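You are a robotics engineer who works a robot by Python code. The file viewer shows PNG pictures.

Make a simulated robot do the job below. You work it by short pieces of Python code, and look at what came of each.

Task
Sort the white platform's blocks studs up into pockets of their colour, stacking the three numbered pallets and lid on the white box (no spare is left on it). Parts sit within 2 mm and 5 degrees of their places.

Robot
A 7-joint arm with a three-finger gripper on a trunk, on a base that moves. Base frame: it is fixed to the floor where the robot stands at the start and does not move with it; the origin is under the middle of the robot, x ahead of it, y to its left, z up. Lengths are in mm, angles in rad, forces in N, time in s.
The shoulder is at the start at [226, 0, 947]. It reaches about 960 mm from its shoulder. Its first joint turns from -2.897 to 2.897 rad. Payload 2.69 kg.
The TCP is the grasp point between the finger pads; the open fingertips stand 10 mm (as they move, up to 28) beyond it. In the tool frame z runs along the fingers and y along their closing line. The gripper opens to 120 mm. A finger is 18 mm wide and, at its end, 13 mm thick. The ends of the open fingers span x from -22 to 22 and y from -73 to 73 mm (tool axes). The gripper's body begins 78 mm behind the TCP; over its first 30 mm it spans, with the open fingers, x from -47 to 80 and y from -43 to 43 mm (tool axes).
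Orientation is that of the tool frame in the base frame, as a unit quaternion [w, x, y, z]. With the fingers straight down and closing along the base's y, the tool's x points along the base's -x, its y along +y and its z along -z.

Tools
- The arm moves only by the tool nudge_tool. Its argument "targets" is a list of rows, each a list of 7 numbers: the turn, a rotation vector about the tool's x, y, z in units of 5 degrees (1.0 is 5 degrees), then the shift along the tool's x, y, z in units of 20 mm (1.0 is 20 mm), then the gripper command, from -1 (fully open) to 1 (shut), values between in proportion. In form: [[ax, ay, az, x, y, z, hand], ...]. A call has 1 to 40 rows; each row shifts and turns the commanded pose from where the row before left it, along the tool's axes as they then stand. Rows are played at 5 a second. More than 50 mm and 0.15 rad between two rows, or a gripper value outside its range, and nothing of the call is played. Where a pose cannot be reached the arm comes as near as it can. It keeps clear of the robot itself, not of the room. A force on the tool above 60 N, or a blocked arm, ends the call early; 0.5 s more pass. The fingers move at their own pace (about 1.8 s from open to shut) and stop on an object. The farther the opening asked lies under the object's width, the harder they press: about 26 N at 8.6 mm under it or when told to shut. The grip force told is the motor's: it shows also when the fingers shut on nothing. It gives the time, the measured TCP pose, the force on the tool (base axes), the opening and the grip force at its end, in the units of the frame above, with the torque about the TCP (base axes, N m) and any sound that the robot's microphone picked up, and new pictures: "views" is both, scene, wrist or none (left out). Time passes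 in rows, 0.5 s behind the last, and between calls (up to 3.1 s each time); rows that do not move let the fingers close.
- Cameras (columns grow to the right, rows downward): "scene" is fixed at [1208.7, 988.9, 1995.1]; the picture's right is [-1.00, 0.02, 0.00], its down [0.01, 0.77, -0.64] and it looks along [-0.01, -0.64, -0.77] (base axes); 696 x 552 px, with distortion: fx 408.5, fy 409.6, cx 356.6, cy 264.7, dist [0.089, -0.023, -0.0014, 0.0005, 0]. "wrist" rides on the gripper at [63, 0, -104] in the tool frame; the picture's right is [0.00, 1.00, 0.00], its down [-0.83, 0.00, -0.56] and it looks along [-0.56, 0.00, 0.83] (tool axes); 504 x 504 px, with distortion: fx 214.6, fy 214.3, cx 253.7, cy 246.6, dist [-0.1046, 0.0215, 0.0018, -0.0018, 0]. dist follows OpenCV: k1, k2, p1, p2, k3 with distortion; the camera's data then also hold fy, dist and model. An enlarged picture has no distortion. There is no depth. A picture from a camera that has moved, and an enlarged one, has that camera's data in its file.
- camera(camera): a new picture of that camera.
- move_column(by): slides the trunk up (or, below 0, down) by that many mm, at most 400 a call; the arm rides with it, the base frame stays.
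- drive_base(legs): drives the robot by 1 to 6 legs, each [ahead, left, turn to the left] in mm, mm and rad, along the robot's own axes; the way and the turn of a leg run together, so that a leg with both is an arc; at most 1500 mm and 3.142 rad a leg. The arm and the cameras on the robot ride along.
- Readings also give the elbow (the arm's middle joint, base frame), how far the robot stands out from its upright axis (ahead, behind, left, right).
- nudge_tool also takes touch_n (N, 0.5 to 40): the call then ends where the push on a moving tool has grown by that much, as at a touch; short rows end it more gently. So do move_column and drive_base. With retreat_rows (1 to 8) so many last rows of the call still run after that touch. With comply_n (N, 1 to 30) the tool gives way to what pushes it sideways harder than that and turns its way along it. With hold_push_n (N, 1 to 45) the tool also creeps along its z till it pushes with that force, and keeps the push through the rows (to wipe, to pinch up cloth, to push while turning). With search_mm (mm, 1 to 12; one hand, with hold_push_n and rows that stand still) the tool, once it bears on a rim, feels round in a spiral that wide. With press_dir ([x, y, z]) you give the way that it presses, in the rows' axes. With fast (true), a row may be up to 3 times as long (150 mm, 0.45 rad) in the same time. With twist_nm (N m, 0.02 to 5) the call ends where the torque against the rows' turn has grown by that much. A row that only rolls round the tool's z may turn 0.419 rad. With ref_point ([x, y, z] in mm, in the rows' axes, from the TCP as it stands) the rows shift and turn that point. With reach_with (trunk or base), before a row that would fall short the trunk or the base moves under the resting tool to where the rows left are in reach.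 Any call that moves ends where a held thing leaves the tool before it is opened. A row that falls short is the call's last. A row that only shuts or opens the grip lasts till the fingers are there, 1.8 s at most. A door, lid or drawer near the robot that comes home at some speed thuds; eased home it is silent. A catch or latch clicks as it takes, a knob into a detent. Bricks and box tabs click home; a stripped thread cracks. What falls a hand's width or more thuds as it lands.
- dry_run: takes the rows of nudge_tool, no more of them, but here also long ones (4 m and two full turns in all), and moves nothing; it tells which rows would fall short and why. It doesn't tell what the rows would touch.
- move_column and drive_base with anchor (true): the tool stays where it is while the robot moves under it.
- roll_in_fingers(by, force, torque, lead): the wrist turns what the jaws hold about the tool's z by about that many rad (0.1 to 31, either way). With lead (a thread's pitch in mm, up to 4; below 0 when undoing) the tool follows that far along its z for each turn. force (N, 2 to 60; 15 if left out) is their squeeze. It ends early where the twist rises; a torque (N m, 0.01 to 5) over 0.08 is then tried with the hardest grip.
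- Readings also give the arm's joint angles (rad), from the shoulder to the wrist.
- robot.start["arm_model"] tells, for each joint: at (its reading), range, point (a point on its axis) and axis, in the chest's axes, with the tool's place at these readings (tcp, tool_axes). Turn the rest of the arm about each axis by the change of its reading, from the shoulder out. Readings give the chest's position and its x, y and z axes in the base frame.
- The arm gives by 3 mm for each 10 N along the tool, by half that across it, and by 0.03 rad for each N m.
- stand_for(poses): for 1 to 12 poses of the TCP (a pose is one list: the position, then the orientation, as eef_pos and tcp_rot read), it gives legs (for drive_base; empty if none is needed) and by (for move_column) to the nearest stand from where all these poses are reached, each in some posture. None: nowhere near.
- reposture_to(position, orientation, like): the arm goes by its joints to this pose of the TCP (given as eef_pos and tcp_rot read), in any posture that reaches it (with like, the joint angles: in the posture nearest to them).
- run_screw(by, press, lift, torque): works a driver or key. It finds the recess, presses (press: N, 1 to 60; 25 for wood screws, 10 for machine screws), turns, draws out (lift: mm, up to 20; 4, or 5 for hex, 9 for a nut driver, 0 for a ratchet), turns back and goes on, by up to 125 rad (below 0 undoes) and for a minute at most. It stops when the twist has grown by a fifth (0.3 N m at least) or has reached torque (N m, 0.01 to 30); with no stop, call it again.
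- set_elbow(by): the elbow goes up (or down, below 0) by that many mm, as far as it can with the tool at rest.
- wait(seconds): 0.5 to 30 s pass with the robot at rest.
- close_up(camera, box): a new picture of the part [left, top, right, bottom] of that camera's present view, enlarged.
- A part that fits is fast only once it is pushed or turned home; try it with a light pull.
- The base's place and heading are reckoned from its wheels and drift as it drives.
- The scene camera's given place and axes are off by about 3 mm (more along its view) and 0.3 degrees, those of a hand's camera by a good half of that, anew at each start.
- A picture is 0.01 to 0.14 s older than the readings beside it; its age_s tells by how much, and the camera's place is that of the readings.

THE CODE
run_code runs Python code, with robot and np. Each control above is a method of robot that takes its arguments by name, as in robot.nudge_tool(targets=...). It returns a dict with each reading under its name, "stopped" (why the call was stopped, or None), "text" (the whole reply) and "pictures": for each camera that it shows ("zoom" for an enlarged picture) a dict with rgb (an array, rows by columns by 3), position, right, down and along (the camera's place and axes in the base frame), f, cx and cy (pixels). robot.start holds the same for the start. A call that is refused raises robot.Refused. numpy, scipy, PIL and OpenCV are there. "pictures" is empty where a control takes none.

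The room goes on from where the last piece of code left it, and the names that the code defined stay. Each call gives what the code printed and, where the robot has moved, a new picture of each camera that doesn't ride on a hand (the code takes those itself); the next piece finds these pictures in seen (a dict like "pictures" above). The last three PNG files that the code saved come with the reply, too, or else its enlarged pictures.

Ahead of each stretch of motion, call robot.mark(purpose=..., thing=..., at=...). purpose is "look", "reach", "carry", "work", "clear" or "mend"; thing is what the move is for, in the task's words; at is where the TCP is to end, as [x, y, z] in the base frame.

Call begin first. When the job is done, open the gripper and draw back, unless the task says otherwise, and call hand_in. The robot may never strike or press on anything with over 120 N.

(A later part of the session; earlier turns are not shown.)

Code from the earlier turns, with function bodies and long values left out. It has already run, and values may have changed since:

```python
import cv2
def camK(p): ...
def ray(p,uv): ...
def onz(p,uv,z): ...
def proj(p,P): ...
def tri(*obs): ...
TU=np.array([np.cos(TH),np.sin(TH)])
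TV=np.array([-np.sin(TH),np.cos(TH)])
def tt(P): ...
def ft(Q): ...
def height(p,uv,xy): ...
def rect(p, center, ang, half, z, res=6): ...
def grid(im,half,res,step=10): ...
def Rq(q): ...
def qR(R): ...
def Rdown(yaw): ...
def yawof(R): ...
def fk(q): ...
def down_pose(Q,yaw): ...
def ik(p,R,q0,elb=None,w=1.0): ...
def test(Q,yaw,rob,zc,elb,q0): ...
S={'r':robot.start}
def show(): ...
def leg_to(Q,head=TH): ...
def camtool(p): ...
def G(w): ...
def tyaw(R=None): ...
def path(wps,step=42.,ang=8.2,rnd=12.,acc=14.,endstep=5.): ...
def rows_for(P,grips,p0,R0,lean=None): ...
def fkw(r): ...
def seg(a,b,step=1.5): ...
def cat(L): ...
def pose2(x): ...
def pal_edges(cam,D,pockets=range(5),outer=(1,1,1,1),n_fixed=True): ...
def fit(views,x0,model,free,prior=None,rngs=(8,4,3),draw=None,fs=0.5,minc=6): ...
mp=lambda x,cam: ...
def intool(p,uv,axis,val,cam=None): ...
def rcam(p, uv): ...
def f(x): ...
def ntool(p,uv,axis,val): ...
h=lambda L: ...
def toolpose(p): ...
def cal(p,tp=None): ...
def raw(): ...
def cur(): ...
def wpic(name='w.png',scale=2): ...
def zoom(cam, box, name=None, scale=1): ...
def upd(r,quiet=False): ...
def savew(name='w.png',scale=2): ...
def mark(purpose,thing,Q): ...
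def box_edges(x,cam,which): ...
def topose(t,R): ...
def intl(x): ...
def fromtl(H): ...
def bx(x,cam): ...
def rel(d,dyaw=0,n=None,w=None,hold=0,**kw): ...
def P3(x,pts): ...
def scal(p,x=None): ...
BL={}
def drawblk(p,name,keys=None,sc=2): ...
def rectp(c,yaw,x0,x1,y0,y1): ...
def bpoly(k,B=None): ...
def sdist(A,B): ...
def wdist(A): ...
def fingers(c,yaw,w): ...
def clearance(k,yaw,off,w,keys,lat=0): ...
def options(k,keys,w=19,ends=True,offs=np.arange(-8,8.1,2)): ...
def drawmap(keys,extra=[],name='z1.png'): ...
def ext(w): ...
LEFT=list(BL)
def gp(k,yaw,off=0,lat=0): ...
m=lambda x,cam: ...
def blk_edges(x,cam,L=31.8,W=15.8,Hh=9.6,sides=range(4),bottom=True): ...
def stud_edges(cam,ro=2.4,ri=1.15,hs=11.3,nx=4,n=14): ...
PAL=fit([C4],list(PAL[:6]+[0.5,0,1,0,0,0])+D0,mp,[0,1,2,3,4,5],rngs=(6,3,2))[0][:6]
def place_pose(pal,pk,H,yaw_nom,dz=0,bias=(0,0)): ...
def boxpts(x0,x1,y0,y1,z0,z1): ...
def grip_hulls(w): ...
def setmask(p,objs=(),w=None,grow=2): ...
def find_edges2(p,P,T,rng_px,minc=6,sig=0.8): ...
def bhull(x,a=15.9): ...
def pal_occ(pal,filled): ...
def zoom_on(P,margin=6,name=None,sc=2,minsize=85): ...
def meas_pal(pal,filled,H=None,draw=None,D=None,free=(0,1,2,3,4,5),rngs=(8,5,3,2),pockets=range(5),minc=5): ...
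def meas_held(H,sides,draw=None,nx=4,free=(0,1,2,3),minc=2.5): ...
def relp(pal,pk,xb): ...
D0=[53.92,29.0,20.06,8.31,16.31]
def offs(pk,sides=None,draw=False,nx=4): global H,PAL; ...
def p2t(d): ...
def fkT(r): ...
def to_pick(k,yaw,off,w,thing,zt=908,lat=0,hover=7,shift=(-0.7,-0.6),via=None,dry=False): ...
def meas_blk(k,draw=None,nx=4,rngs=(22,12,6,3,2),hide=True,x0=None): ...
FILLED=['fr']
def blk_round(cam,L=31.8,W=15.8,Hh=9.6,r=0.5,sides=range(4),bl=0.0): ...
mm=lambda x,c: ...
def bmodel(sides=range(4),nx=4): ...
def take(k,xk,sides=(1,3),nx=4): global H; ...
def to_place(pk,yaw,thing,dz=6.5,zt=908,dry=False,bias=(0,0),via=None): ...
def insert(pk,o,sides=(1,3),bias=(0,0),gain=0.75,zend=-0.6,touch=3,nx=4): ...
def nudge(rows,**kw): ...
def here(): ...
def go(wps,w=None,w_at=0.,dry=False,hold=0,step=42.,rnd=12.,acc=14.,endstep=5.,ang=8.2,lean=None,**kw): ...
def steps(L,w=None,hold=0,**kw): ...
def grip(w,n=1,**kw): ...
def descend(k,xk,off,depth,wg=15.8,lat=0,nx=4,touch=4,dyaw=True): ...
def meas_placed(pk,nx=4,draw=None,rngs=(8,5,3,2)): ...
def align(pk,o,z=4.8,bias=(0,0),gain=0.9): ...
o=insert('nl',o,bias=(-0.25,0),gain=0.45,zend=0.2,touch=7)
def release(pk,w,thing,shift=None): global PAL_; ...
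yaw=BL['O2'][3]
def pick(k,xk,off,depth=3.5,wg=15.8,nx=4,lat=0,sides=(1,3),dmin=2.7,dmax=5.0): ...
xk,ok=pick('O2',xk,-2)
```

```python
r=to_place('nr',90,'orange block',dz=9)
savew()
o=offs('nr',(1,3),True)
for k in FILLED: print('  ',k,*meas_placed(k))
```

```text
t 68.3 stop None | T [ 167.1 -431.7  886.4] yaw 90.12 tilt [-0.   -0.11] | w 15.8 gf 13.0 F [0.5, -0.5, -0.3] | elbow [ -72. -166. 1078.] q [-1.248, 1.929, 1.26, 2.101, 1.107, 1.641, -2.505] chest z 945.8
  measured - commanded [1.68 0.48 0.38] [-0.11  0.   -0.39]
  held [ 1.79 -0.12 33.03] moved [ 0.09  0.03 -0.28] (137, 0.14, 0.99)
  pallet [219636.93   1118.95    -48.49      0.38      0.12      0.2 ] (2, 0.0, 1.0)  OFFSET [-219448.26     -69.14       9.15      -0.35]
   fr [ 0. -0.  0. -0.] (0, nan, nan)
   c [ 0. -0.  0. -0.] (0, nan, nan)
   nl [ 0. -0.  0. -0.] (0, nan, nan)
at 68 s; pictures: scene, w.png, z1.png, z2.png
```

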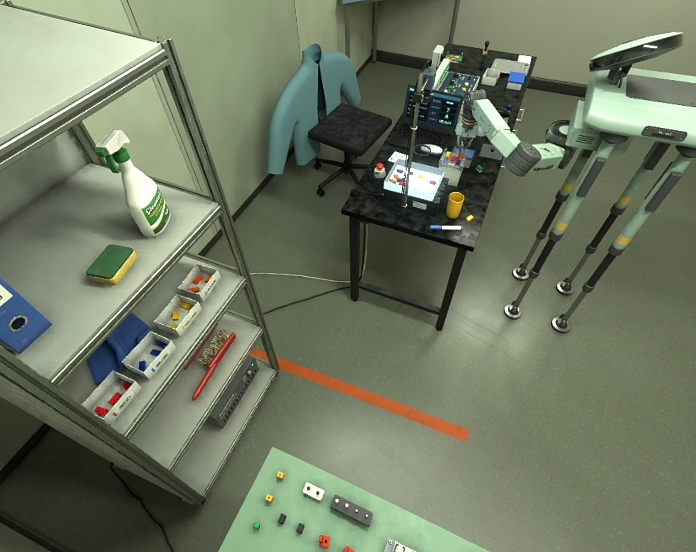

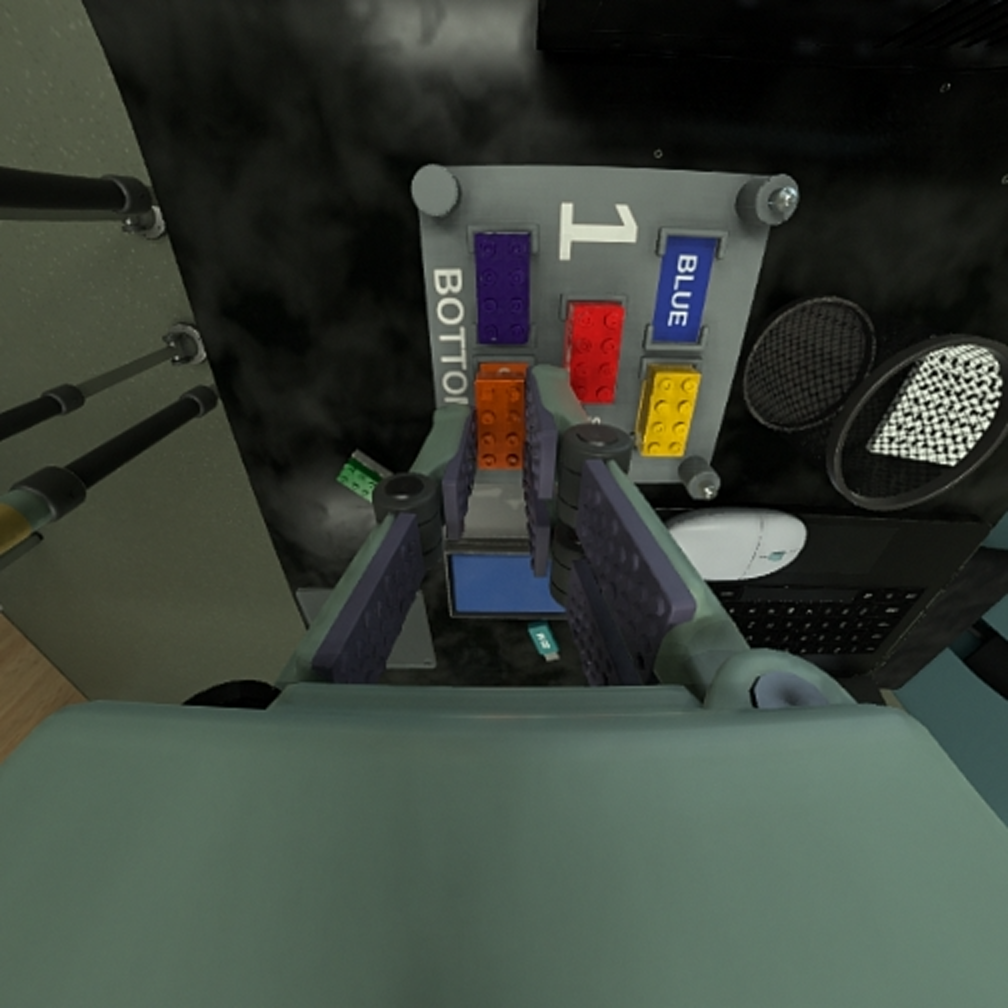

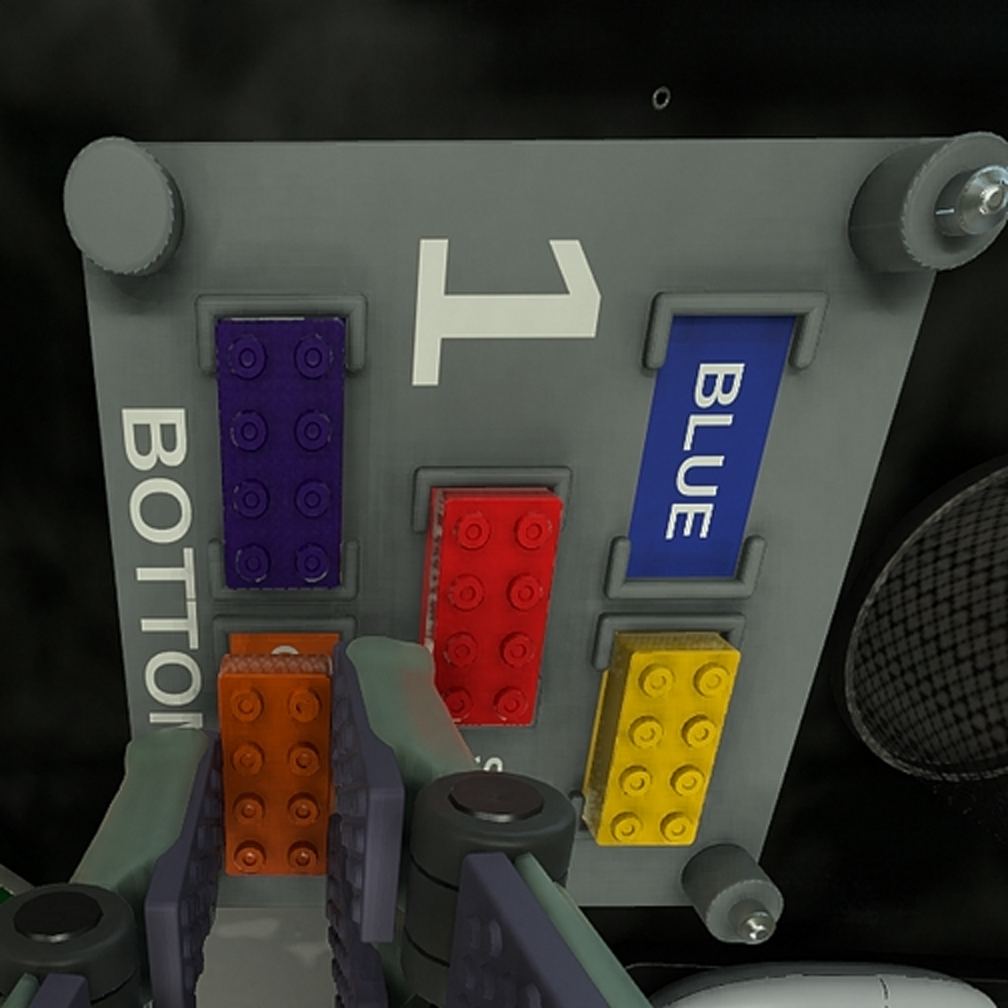

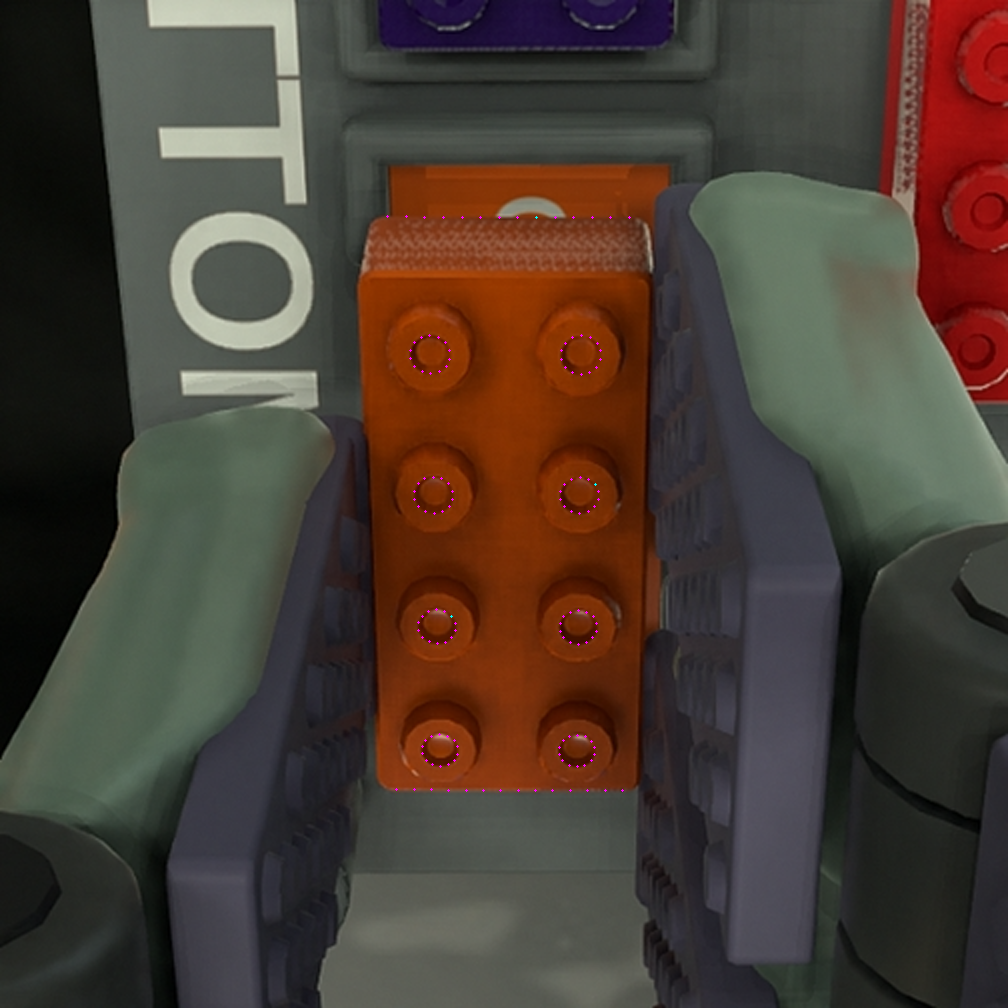

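```python
def coarse(v,x0,model,rng=5,st=0.4,yaws=(0,),zs=(0,)):
    im=cv2.GaussianBlur(v['rgb'].astype(np.float32),(0,0),1.0);gx=cv2.Sobel(im,cv2.CV_32F,1,0);gy=cv2.Sobel(im,cv2.CV_32F,0,1);best=(-1,None)
    mk=v.get('mask',np.zeros((504,504),np.uint8))
    for dy in yaws:
      for dz in zs:
        xa=np.array(x0,float);xa[3]+=dy;xa[2]+=dz;t,R=pose2(xa);P,T=model(xa,R.T@(v['position']-t));W=P@R.T+t
        uv=proj(v,W);tg=proj(v,W+.2*T@R.T)-uv;tg/=np.linalg.norm(tg,axis=1,keepdims=True)
        Ju=proj(v,W+np.r_[TU,0])-uv;Jv=proj(v,W+np.r_[TV,0])-uv
        for du in np.arange(-rng,rng+.01,st):
            for dv in np.arange(-rng,rng+.01,st):
                q=np.round(uv+du*Ju+dv*Jv).astype(int);ins=((q>=0)&(q<504)).all(1);i=np.clip(q,0,503)
                g=np.linalg.norm(gx[i[:,1],i[:,0]]*-tg[:,1:2]+gy[i[:,1],i[:,0]]*tg[:,0:1],axis=1)
                s=(np.sqrt(g)*ins*(mk[i[:,1],i[:,0]]==0)).sum()
                if s>best[0]: xb=xa.copy();xb[:2]+=[du,dv];best=(s,xb)
    return best[1]
def meas_pal(pal,filled,H=None,draw=None,D=None,free=(0,1,2,3,4,5),rngs=(6,4,3,2),pockets=range(5),minc=5,rng=5,yaws=(0,),zs=(0,),extra=()):
    v=zoom_on(P3(pal,boxpts(-54,54,-54,54,0,0)),10);mdl=lambda x,c:pal_edges(c,x[6:11],pockets)
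    held=[bhull(fromtl(H))] if H is not None else []
    x=np.r_[pal[:4],0,0,D or D0]
    setmask(v,pal_occ(x,filled)+held+list(extra));x=coarse(v,x,mdl,rng,yaws=yaws,zs=zs)
    setmask(v,pal_occ(x,filled)+held+list(extra))
    x,q=fit([v],x,mdl,free,prior={0:5,1:5,2:5,4:0.25,5:0.25},rngs=rngs,draw=draw,minc=minc)
    assert q[0]>50 and np.abs(x[:3]-pal[:3]).max()<rng+4,(x,q)
    return x,q,v
PAL=np.array([194.5,-410.2,844.2,0.4,0,0])
o=offs('nr',(1,3),True)
for k in FILLED: print('  ',k,*meas_placed(k))
```

```text
held [ 1.77 -0.16 33.15] moved [-0.02 -0.03  0.12] (136, 0.15, 0.99)
  pallet [ 197.02 -409.38  844.02    0.47    0.16    0.65] (116, 0.08, 0.98)  OFFSET [-1.36 -0.31  8.79 -0.48]
   fr [ 0.21 -0.39  0.    0.2 ] (104, 0.17, 1.0)
   c [ 0.24  0.27  0.   -0.05] (98, 0.18, 1.0)
   nl [-0.2   0.37 -0.    0.07] (112, 0.19, 1.0)
at 68 s; pictures: z1.png, z2.png
```

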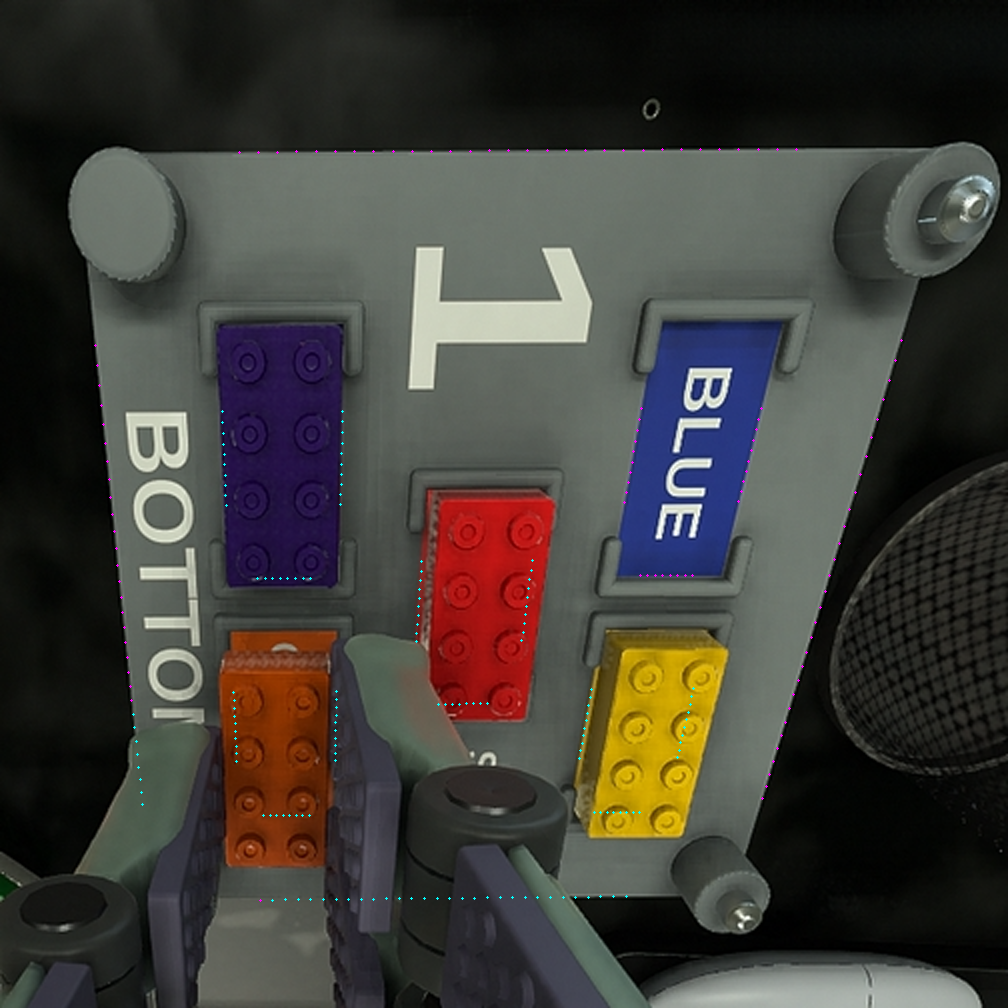

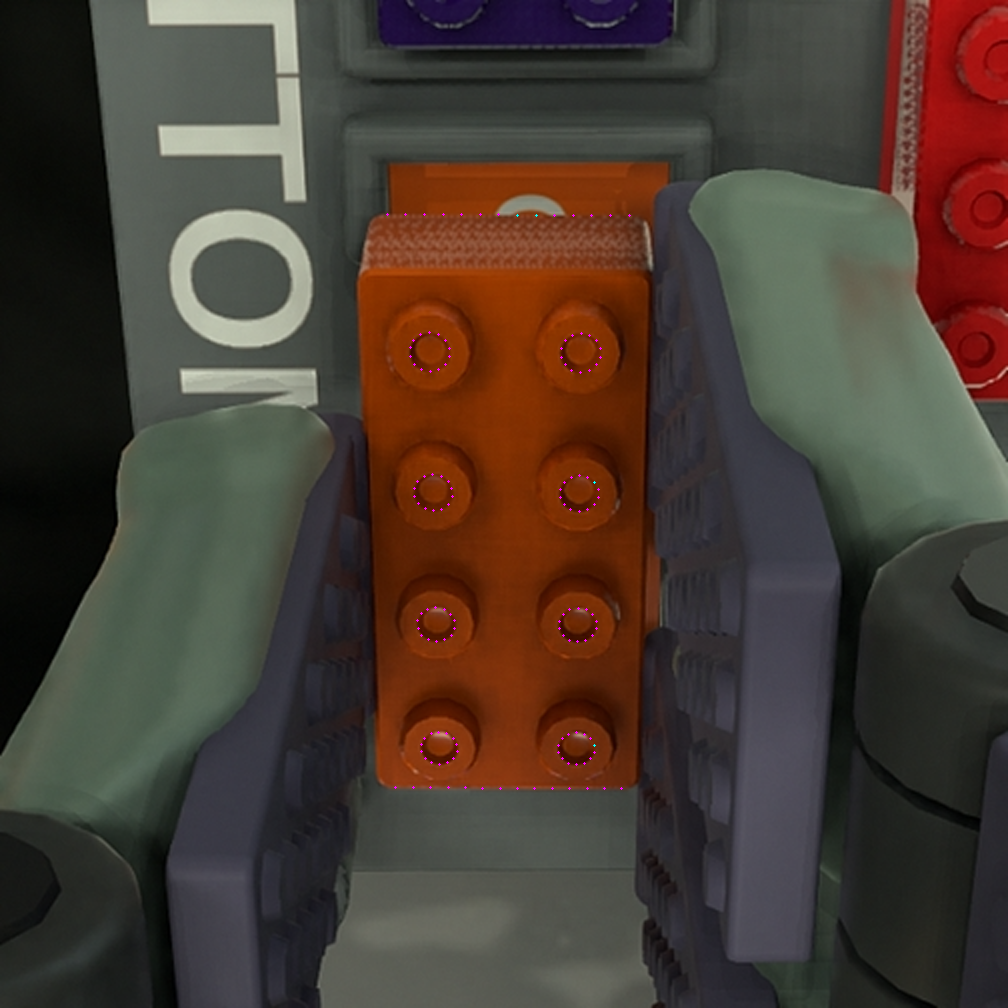

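```python
def put(pk,o,sides=(1,3),bias=(0,0),nx=4):
    if np.abs(o[:2]-bias).max()>0.7: o=align(pk,o,bias=bias,gain=0.75)
    if np.abs(o[:2]-bias).max()>1.3: print('STILL OFF');return o
    return insert(pk,o,sides,bias=bias,gain=0.45,zend=0.2,touch=7,nx=nx)
o=put('nr',o,bias=(-0.1,0))
```

```text
t 69.0 stop None | T [ 167.8 -431.8  882.9] yaw 90.10 tilt [ 0.05 -0.1 ] | w 15.8 gf 13.4 F [-0.1, 0.7, -1.5] | elbow [ -73. -163. 1081.] q [-1.246, 1.925, 1.269, 2.103, 1.115, 1.635, -2.503] chest z 945.8
  measured - commanded [ 1.   -0.05  0.84] [-0.07 -0.05 -0.29]
  pallet [ 196.56 -409.9   844.35    0.46    0.15    0.61] (116, 0.07, 0.99)  OFFSET [-0.05  0.06  5.08 -0.48]
  asked [0.95 0.24] -3.991101383179095 got [ 1.31  0.38 -3.71 -0.  ]
t 70.0 stop None | T [ 167.7 -432.4  877.7] yaw 90.12 tilt [ 0.07 -0.07] | w 15.8 gf 12.9 F [-0.1, 0.0, 3.1] | elbow [ -70. -160. 1076.] q [-1.246, 1.92, 1.279, 2.11, 1.124, 1.627, -2.506] chest z 945.8
  measured - commanded [ 0.56 -0.59  0.21] [-0.02 -0.05 -0.18]
  held [ 1.64 -0.13 33.31] moved [-0.13  0.03  0.16] (134, 0.15, 0.95)
  pallet [ 196.4  -410.46  844.11    0.49    0.18    0.43] (118, 0.09, 1.0)  OFFSET [ 0.02 -0.04  0.02 -0.46]
  asked [-0.02 -0.03] -4.884792093691926 got [ 0.07 -0.11 -5.07  0.02]
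at 70 s; pictures: scene, z1.png, z2.png
```

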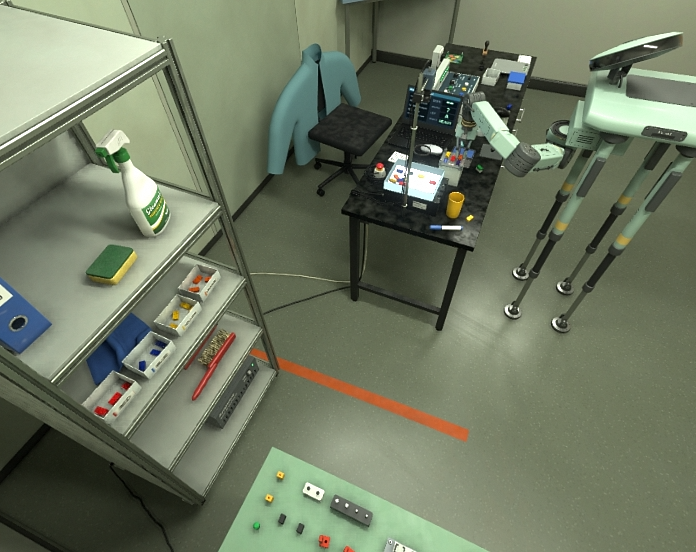

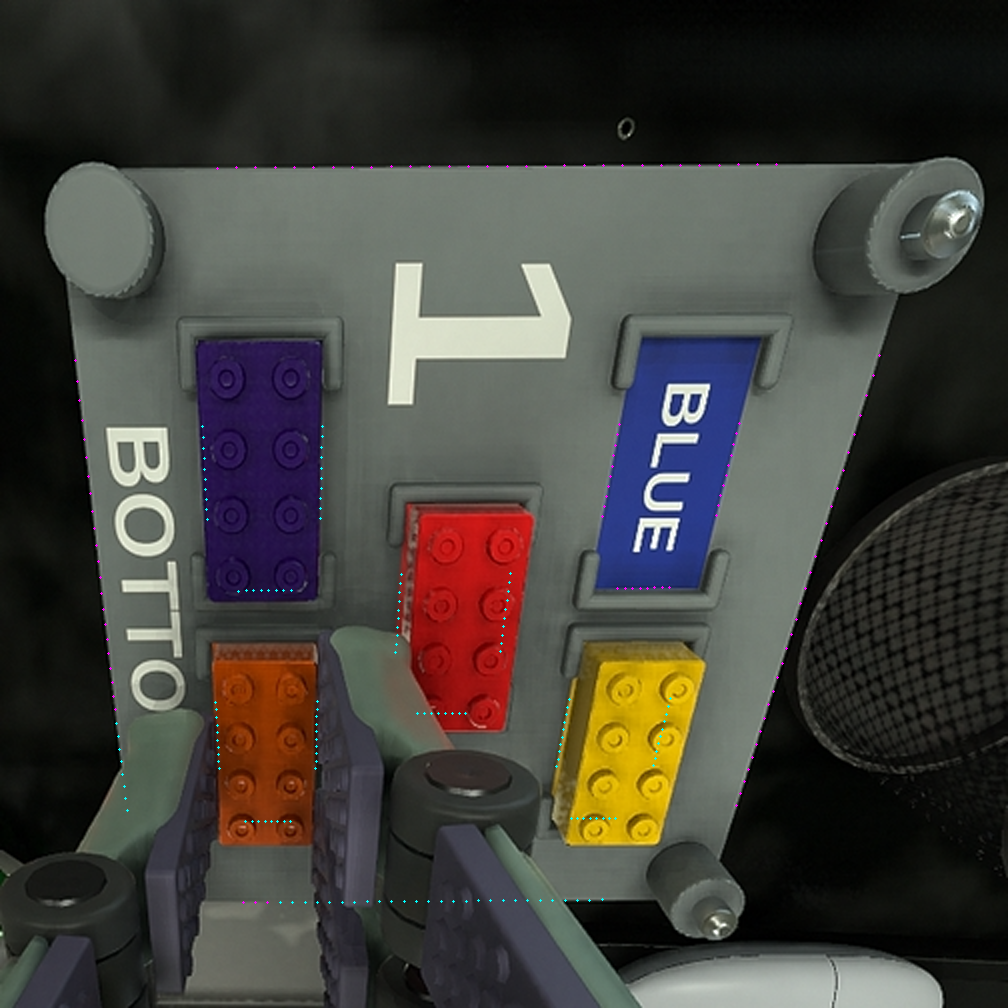

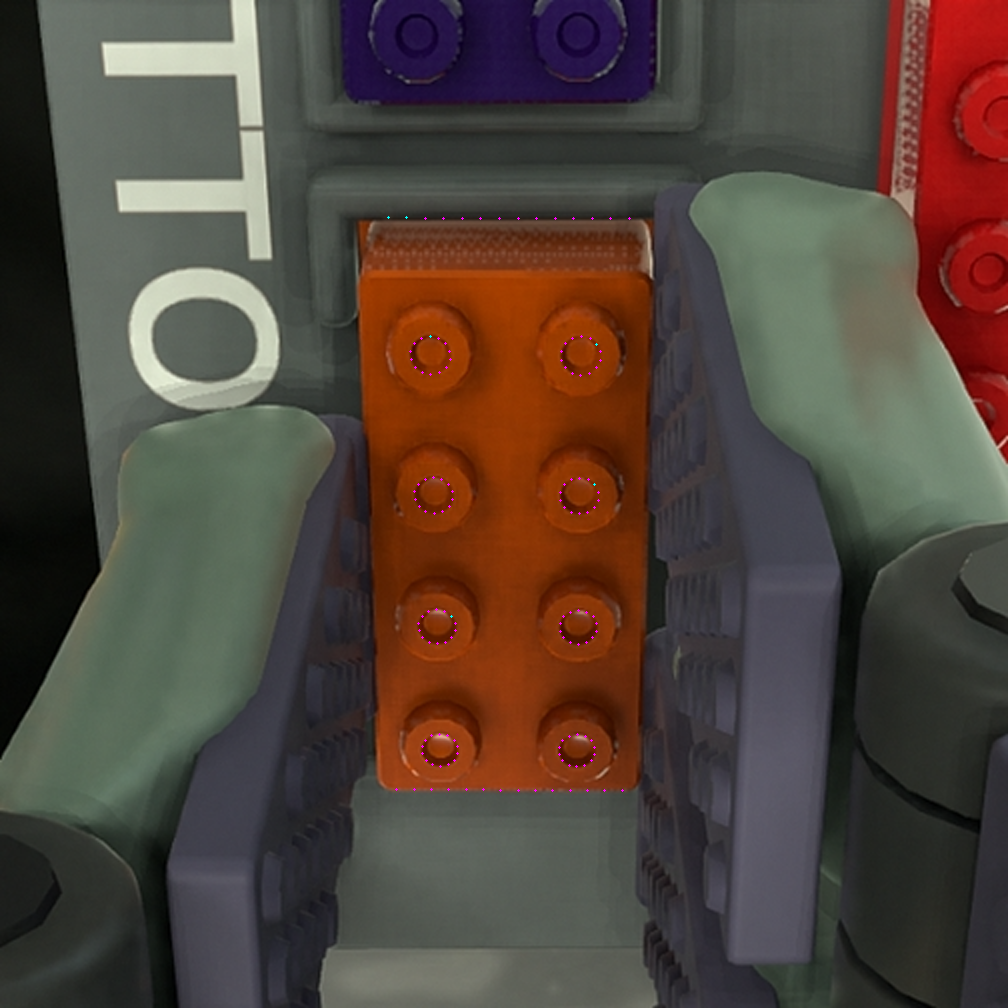

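```python
release('nr',19.2,'orange block',shift=(-0.5,0))
yaw=BL['B1'][3];print(clearance('B1',yaw,-2,22.5,LEFT))
r=to_pick('B1',yaw,-2,22.5,'blue block',hover=8,shift=(-1.5,-1.5))
savew()
xk=meas_blk('B1','z1.png')
```

```text
t 70.6 stop None | T [ 166.4 -432.4  877.7] yaw 90.67 tilt [0.09 0.09] | w 19.8 gf 0.1 F [0.1, 0.8, -0.6] | elbow [ -75. -160. 1079.] q [-1.248, 1.923, 1.279, 2.114, 1.122, 1.625, -2.517] chest z 945.7
  measured - commanded [-0.34 -0.36  0.21] [ 0.15 -0.05  0.42]
   fr [-0.16 -0.07 -0.    0.23] (36, 0.19, 0.97)
   c [ 0.27  0.27  0.   -0.02] (83, 0.19, 1.0)
   nl [-0.14  0.34 -0.    0.07] (112, 0.12, 1.0)
   nr [-0.51 -0.11 -0.   -0.13] (105, 0.15, 1.0)
(np.float64(4.062086361467542), 'O1')
t 74.4 stop None | T [ 397.4 -255.6  870.8] yaw -10.28 tilt [-0.18  0.16] | w 22.3 gf 0.0 F [0.4, -0.3, 0.3] | elbow [  46. -227. 1030.] q [-0.853, 1.796, 1.471, 0.995, 1.433, 1.778, 0.009] chest z 946.0
  measured - commanded [ 0.14  0.46 -1.84] [0.16 0.18 0.28]
  block B1 [ 398.43 -255.    827.3   -10.4 ] (153, 0.11, 1.0) vs map [-2.26 -0.09 -0.2   0.16] in tool [ 1.13 -0.74 43.52]
at 74 s; pictures: scene, z2.png, w.png, z1.png
```

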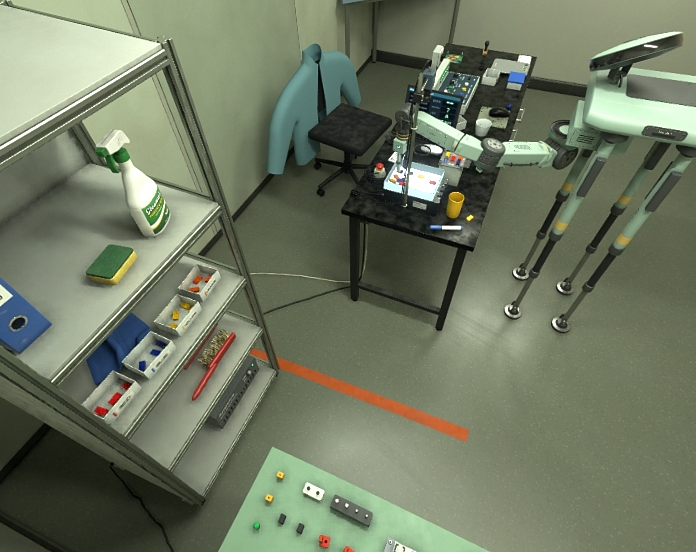

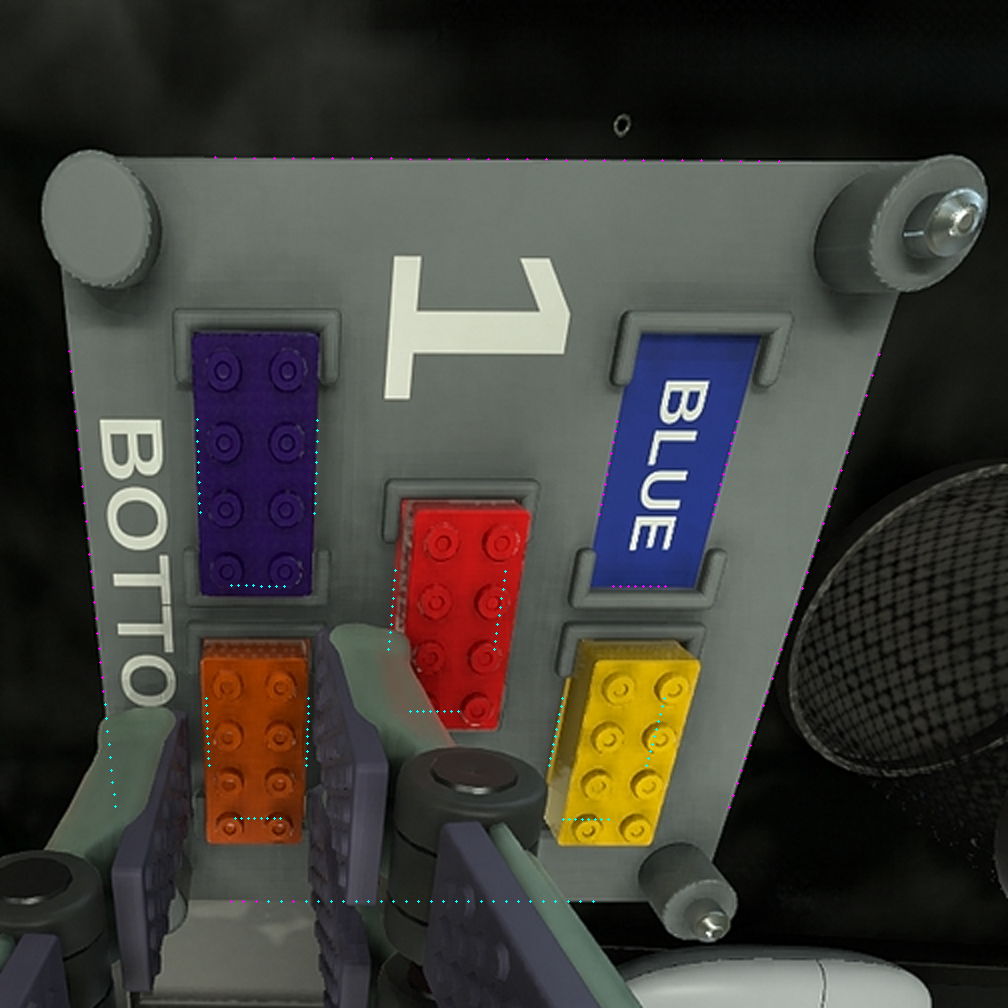

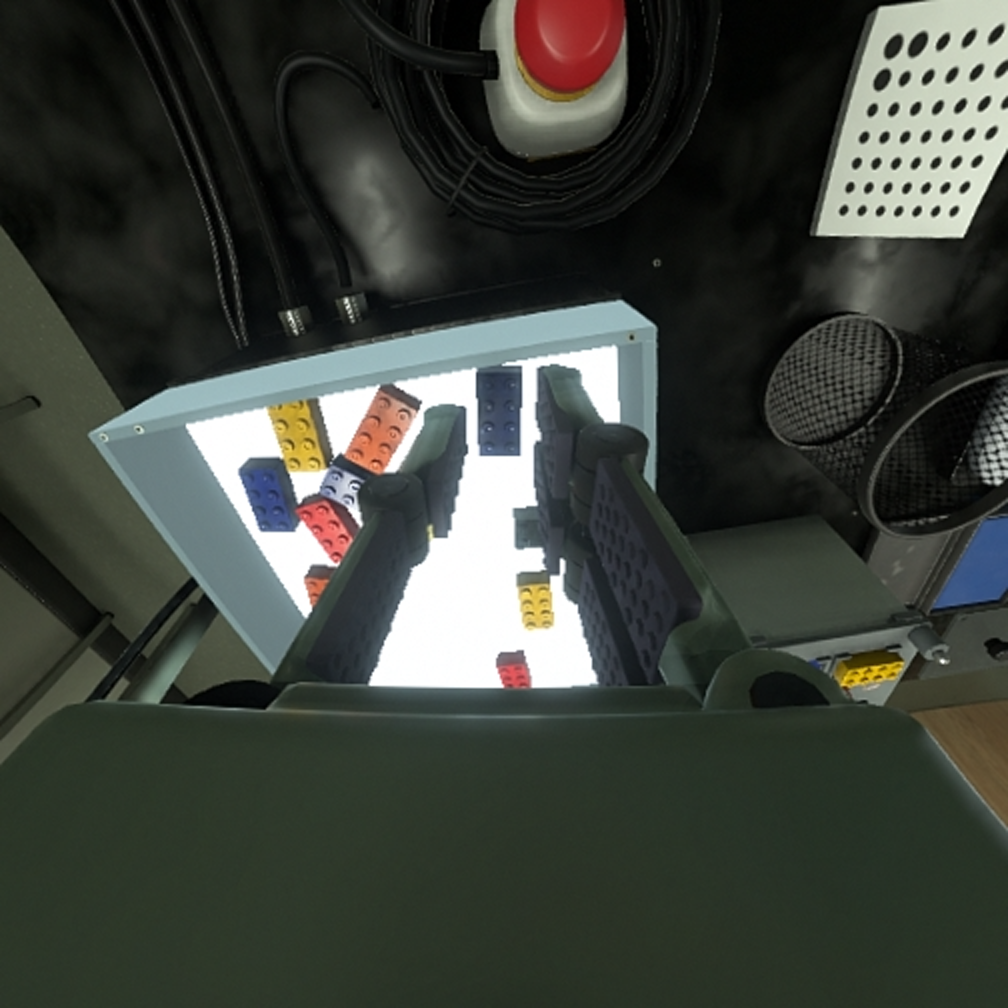

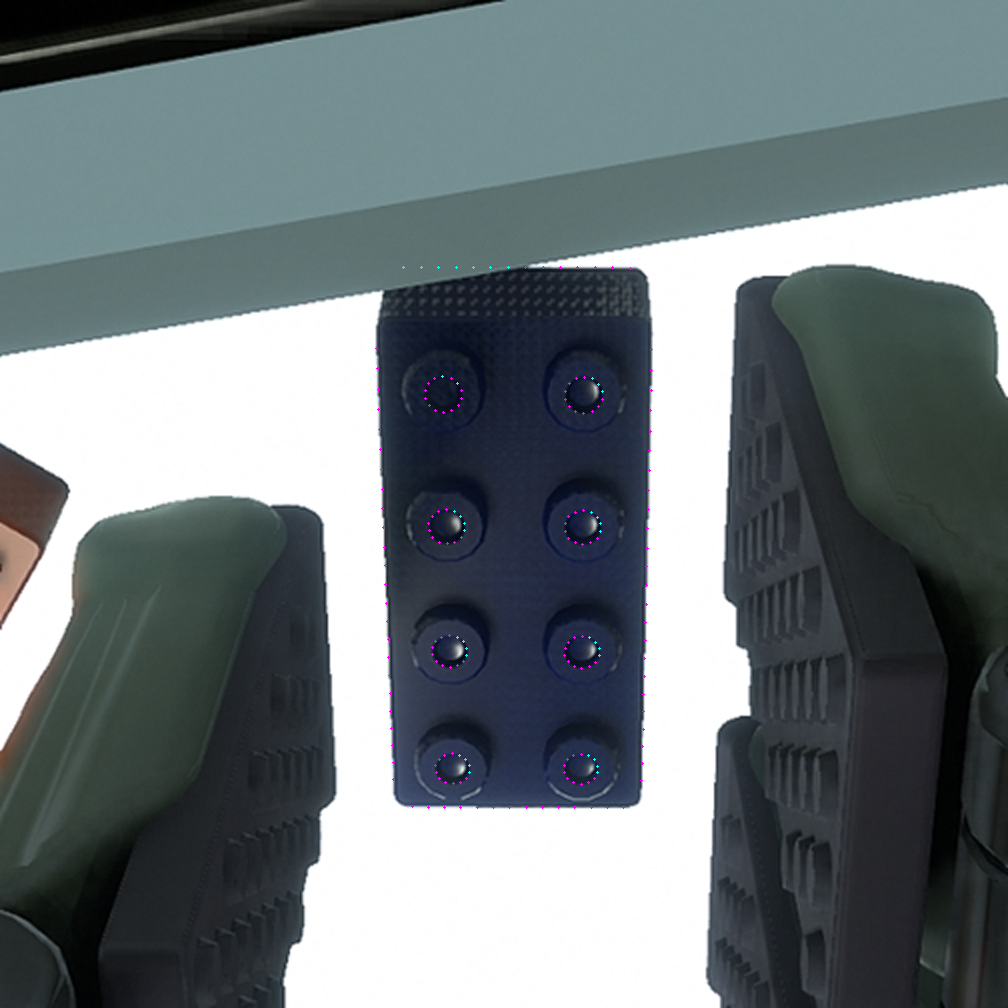

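```python
xk,ok=pick('B1',xk,-2)
if ok:
    PAL=np.array([194.6,-410.2,844.3,0.4,0,0])
    r=to_place('fl',-90,'blue block',dz=9)
    o=offs('fl',(1,3),True)
    for k in FILLED: print('  ',k,*meas_placed(k))
```

```text
t 75.5 stop None | T [ 396.3 -257.4  861. ] yaw -10.31 tilt [-0.25  0.07] | w 22.3 gf 0.1 F [0.3, 0.4, 0.5] | elbow [  45. -227. 1025.] q [-0.864, 1.78, 1.477, 1.018, 1.438, 1.763, -0.002] chest z 946.0
  measured - commanded [-0.15 -2.39 -0.76] [0.03 0.19 0.17]
  block B1 [ 398.39 -256.18  828.15  -10.49] (153, 0.09, 0.99) vs map [-2.3  -1.27  0.65  0.07] in tool [ 1.94 -1.61 32.83]
  asked [ -0.77   0.9  -10.37] error in tool [-0.06 -1.61 -0.32] depth 3.82
t 76.7 stop None | T [ 396.5 -257.2  861. ] yaw -10.31 tilt [-0.26  0.08] | w 16.0 gf 15.6 F [0.1, -0.2, -0.4] | elbow [  44. -225. 1025.] q [-0.862, 1.782, 1.477, 1.016, 1.438, 1.763, -0.002] chest z 946.0
  measured - commanded [ 0.07 -1.49 -0.48] [0.02 0.14 0.11]
  held [ 1.61 -0.17 33.05] yaw in tool 0.23 (102, 0.09, 1.0) free tilt [ 0.13 -0.15] depth 3.62
t 80.2 stop None | T [ 222.3 -388.4  886.9] yaw -89.27 tilt [ 0.19 -0.29] | w 16.0 gf 15.2 F [-0.1, 0.5, -0.3] | elbow [ -55. -163. 1051.] q [-1.196, 1.841, 1.293, 1.901, 1.223, 1.728, 0.78] chest z 946.3
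  measured - commanded [-1.   -0.05  0.55] [-0.29 -0.19  0.1 ]
  held [ 1.56 -0.16 33.12] moved [-0.06  0.    0.07] (121, 0.08, 0.99)
  pallet [ 194.75 -410.53  844.25    0.44   -0.01   -0.26] (94, 0.04, 1.0)  OFFSET [-0.93  0.24  9.38  0.02]
   fr [ 0.28 -0.24 -0.    0.2 ] (108, 0.1, 1.0)
   c [ 0.36  0.36 -0.   -0.07] (71, 0.12, 1.0)
   nl [-0.12  0.47 -0.    0.06] (95, 0.12, 1.0)
   nr [-0.1   0.09  0.    0.04] (53, 0.4, 0.83)
at 80 s; pictures: scene, z1.png, z2.png
```

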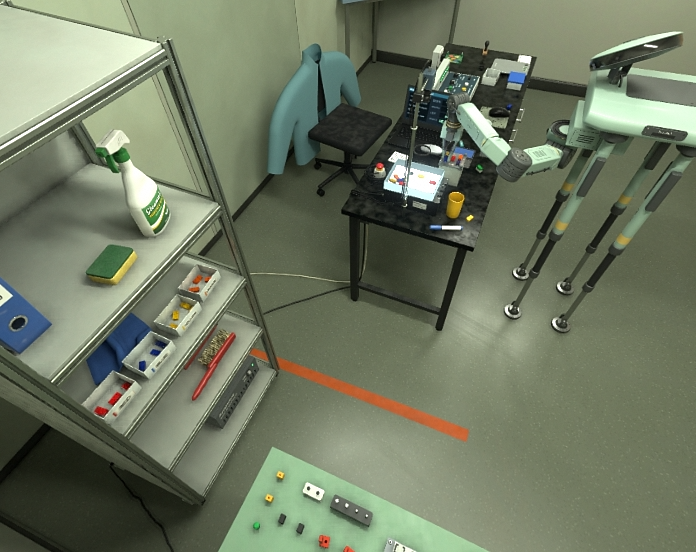

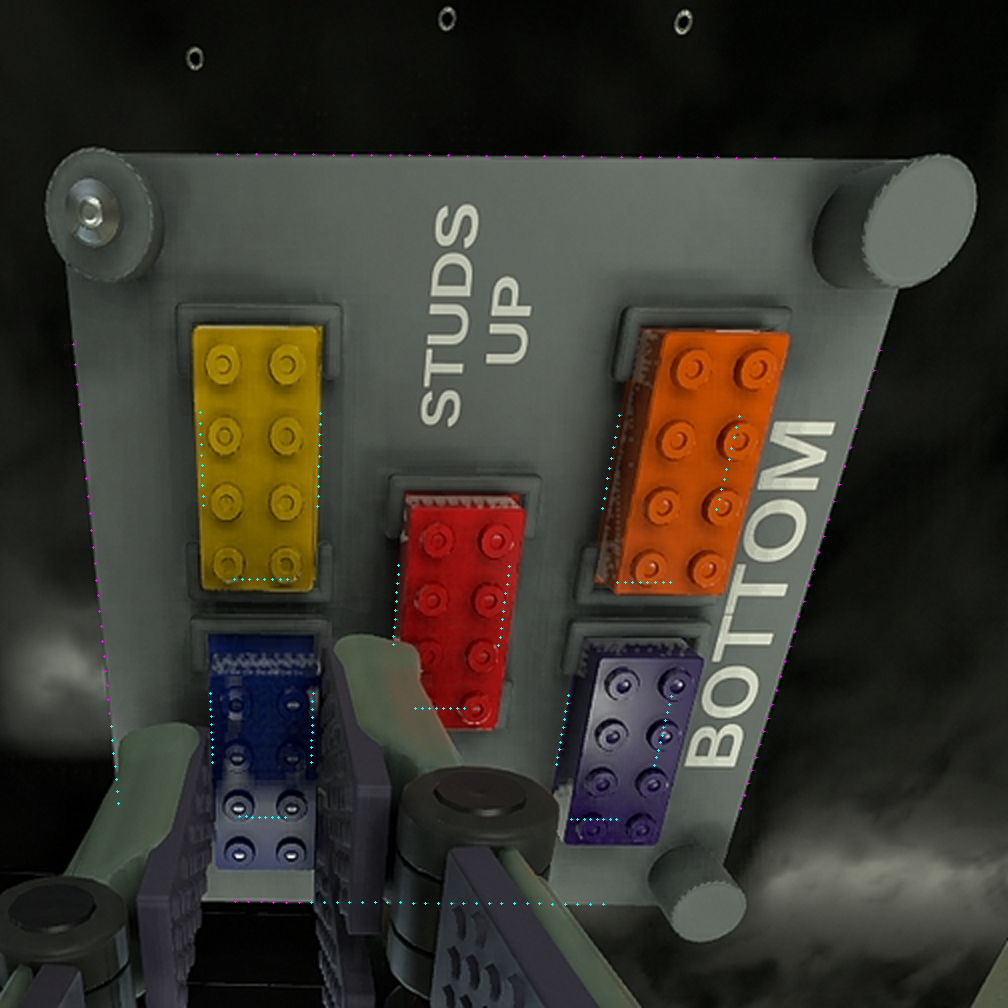

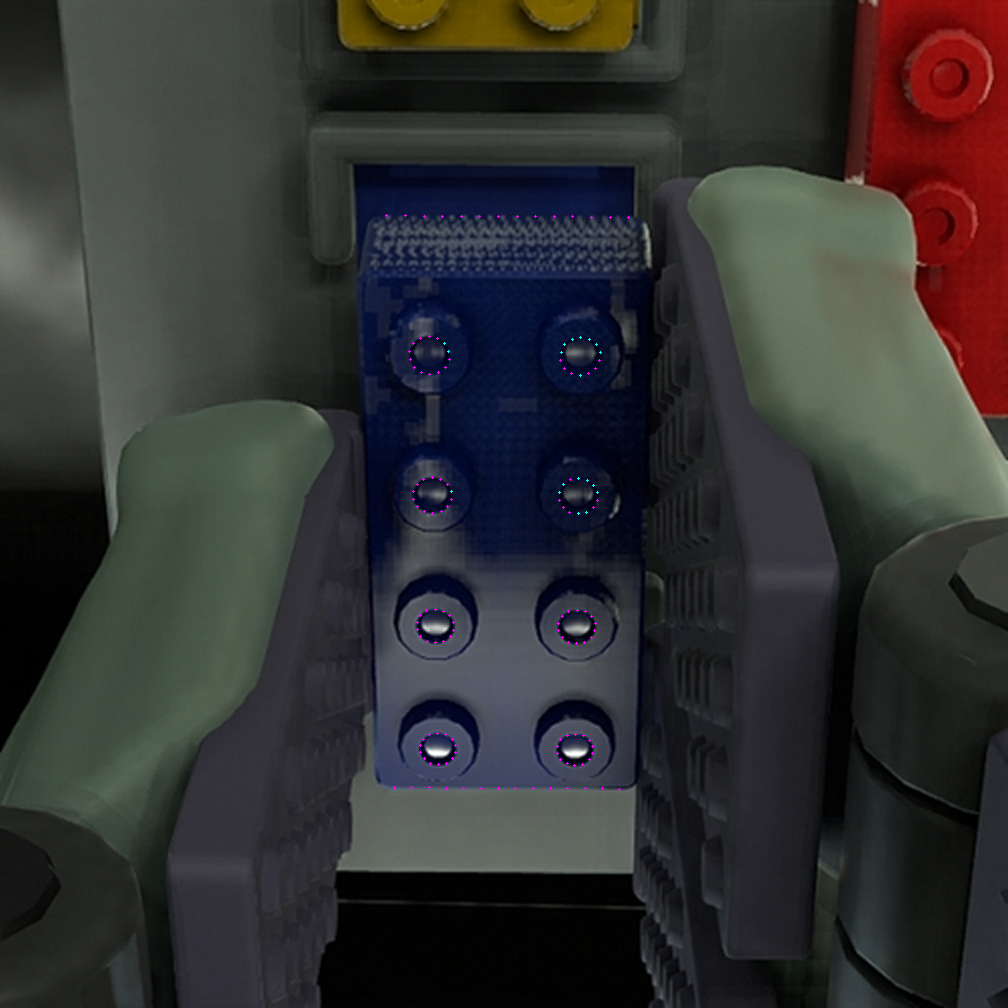

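```python
o=put('fl',o,bias=(0.1,0))
```

```text
t 80.9 stop None | T [ 223.3 -387.2  881.1] yaw -89.27 tilt [ 0.22 -0.29] | w 16.0 gf 14.4 F [-0.4, -0.7, 0.2] | elbow [ -53. -160. 1049.] q [-1.196, 1.834, 1.302, 1.906, 1.232, 1.721, 0.78] chest z 946.3
  measured - commanded [-0.46  1.27 -0.84] [-0.2  -0.16  0.07]
  pallet [ 195.09 -409.88  843.49    0.41    0.01   -0.17] (92, 0.05, 0.99)  OFFSET [-0.27  0.73  4.39  0.04]
  asked [ 0.77 -0.17] -4.576594140948157 got [ 0.65  0.49 -4.99  0.03]
t 81.8 stop None | T [ 223.  -388.6  877.9] yaw -89.24 tilt [ 0.24 -0.22] | w 16.0 gf 15.1 F [-0.4, 0.4, 0.1] | elbow [ -51. -160. 1049.] q [-1.196, 1.831, 1.307, 1.911, 1.236, 1.716, 0.775] chest z 946.3
  measured - commanded [-0.76 -0.18  0.39] [-0.07 -0.13  0.08]
  held [ 1.67 -0.16 32.88] moved [ 0.12  0.01 -0.24] (124, 0.11, 1.0)
  pallet [ 194.92 -410.65  843.99    0.47    0.     -0.33] (91, 0.05, 0.99)  OFFSET [-0.37 -0.02  0.83  0.02]
  asked [ 0.17 -0.33] -4.188366043364722 got [-0.09 -0.74 -3.56 -0.02]
at 82 s; pictures: scene, z1.png, z2.png
```

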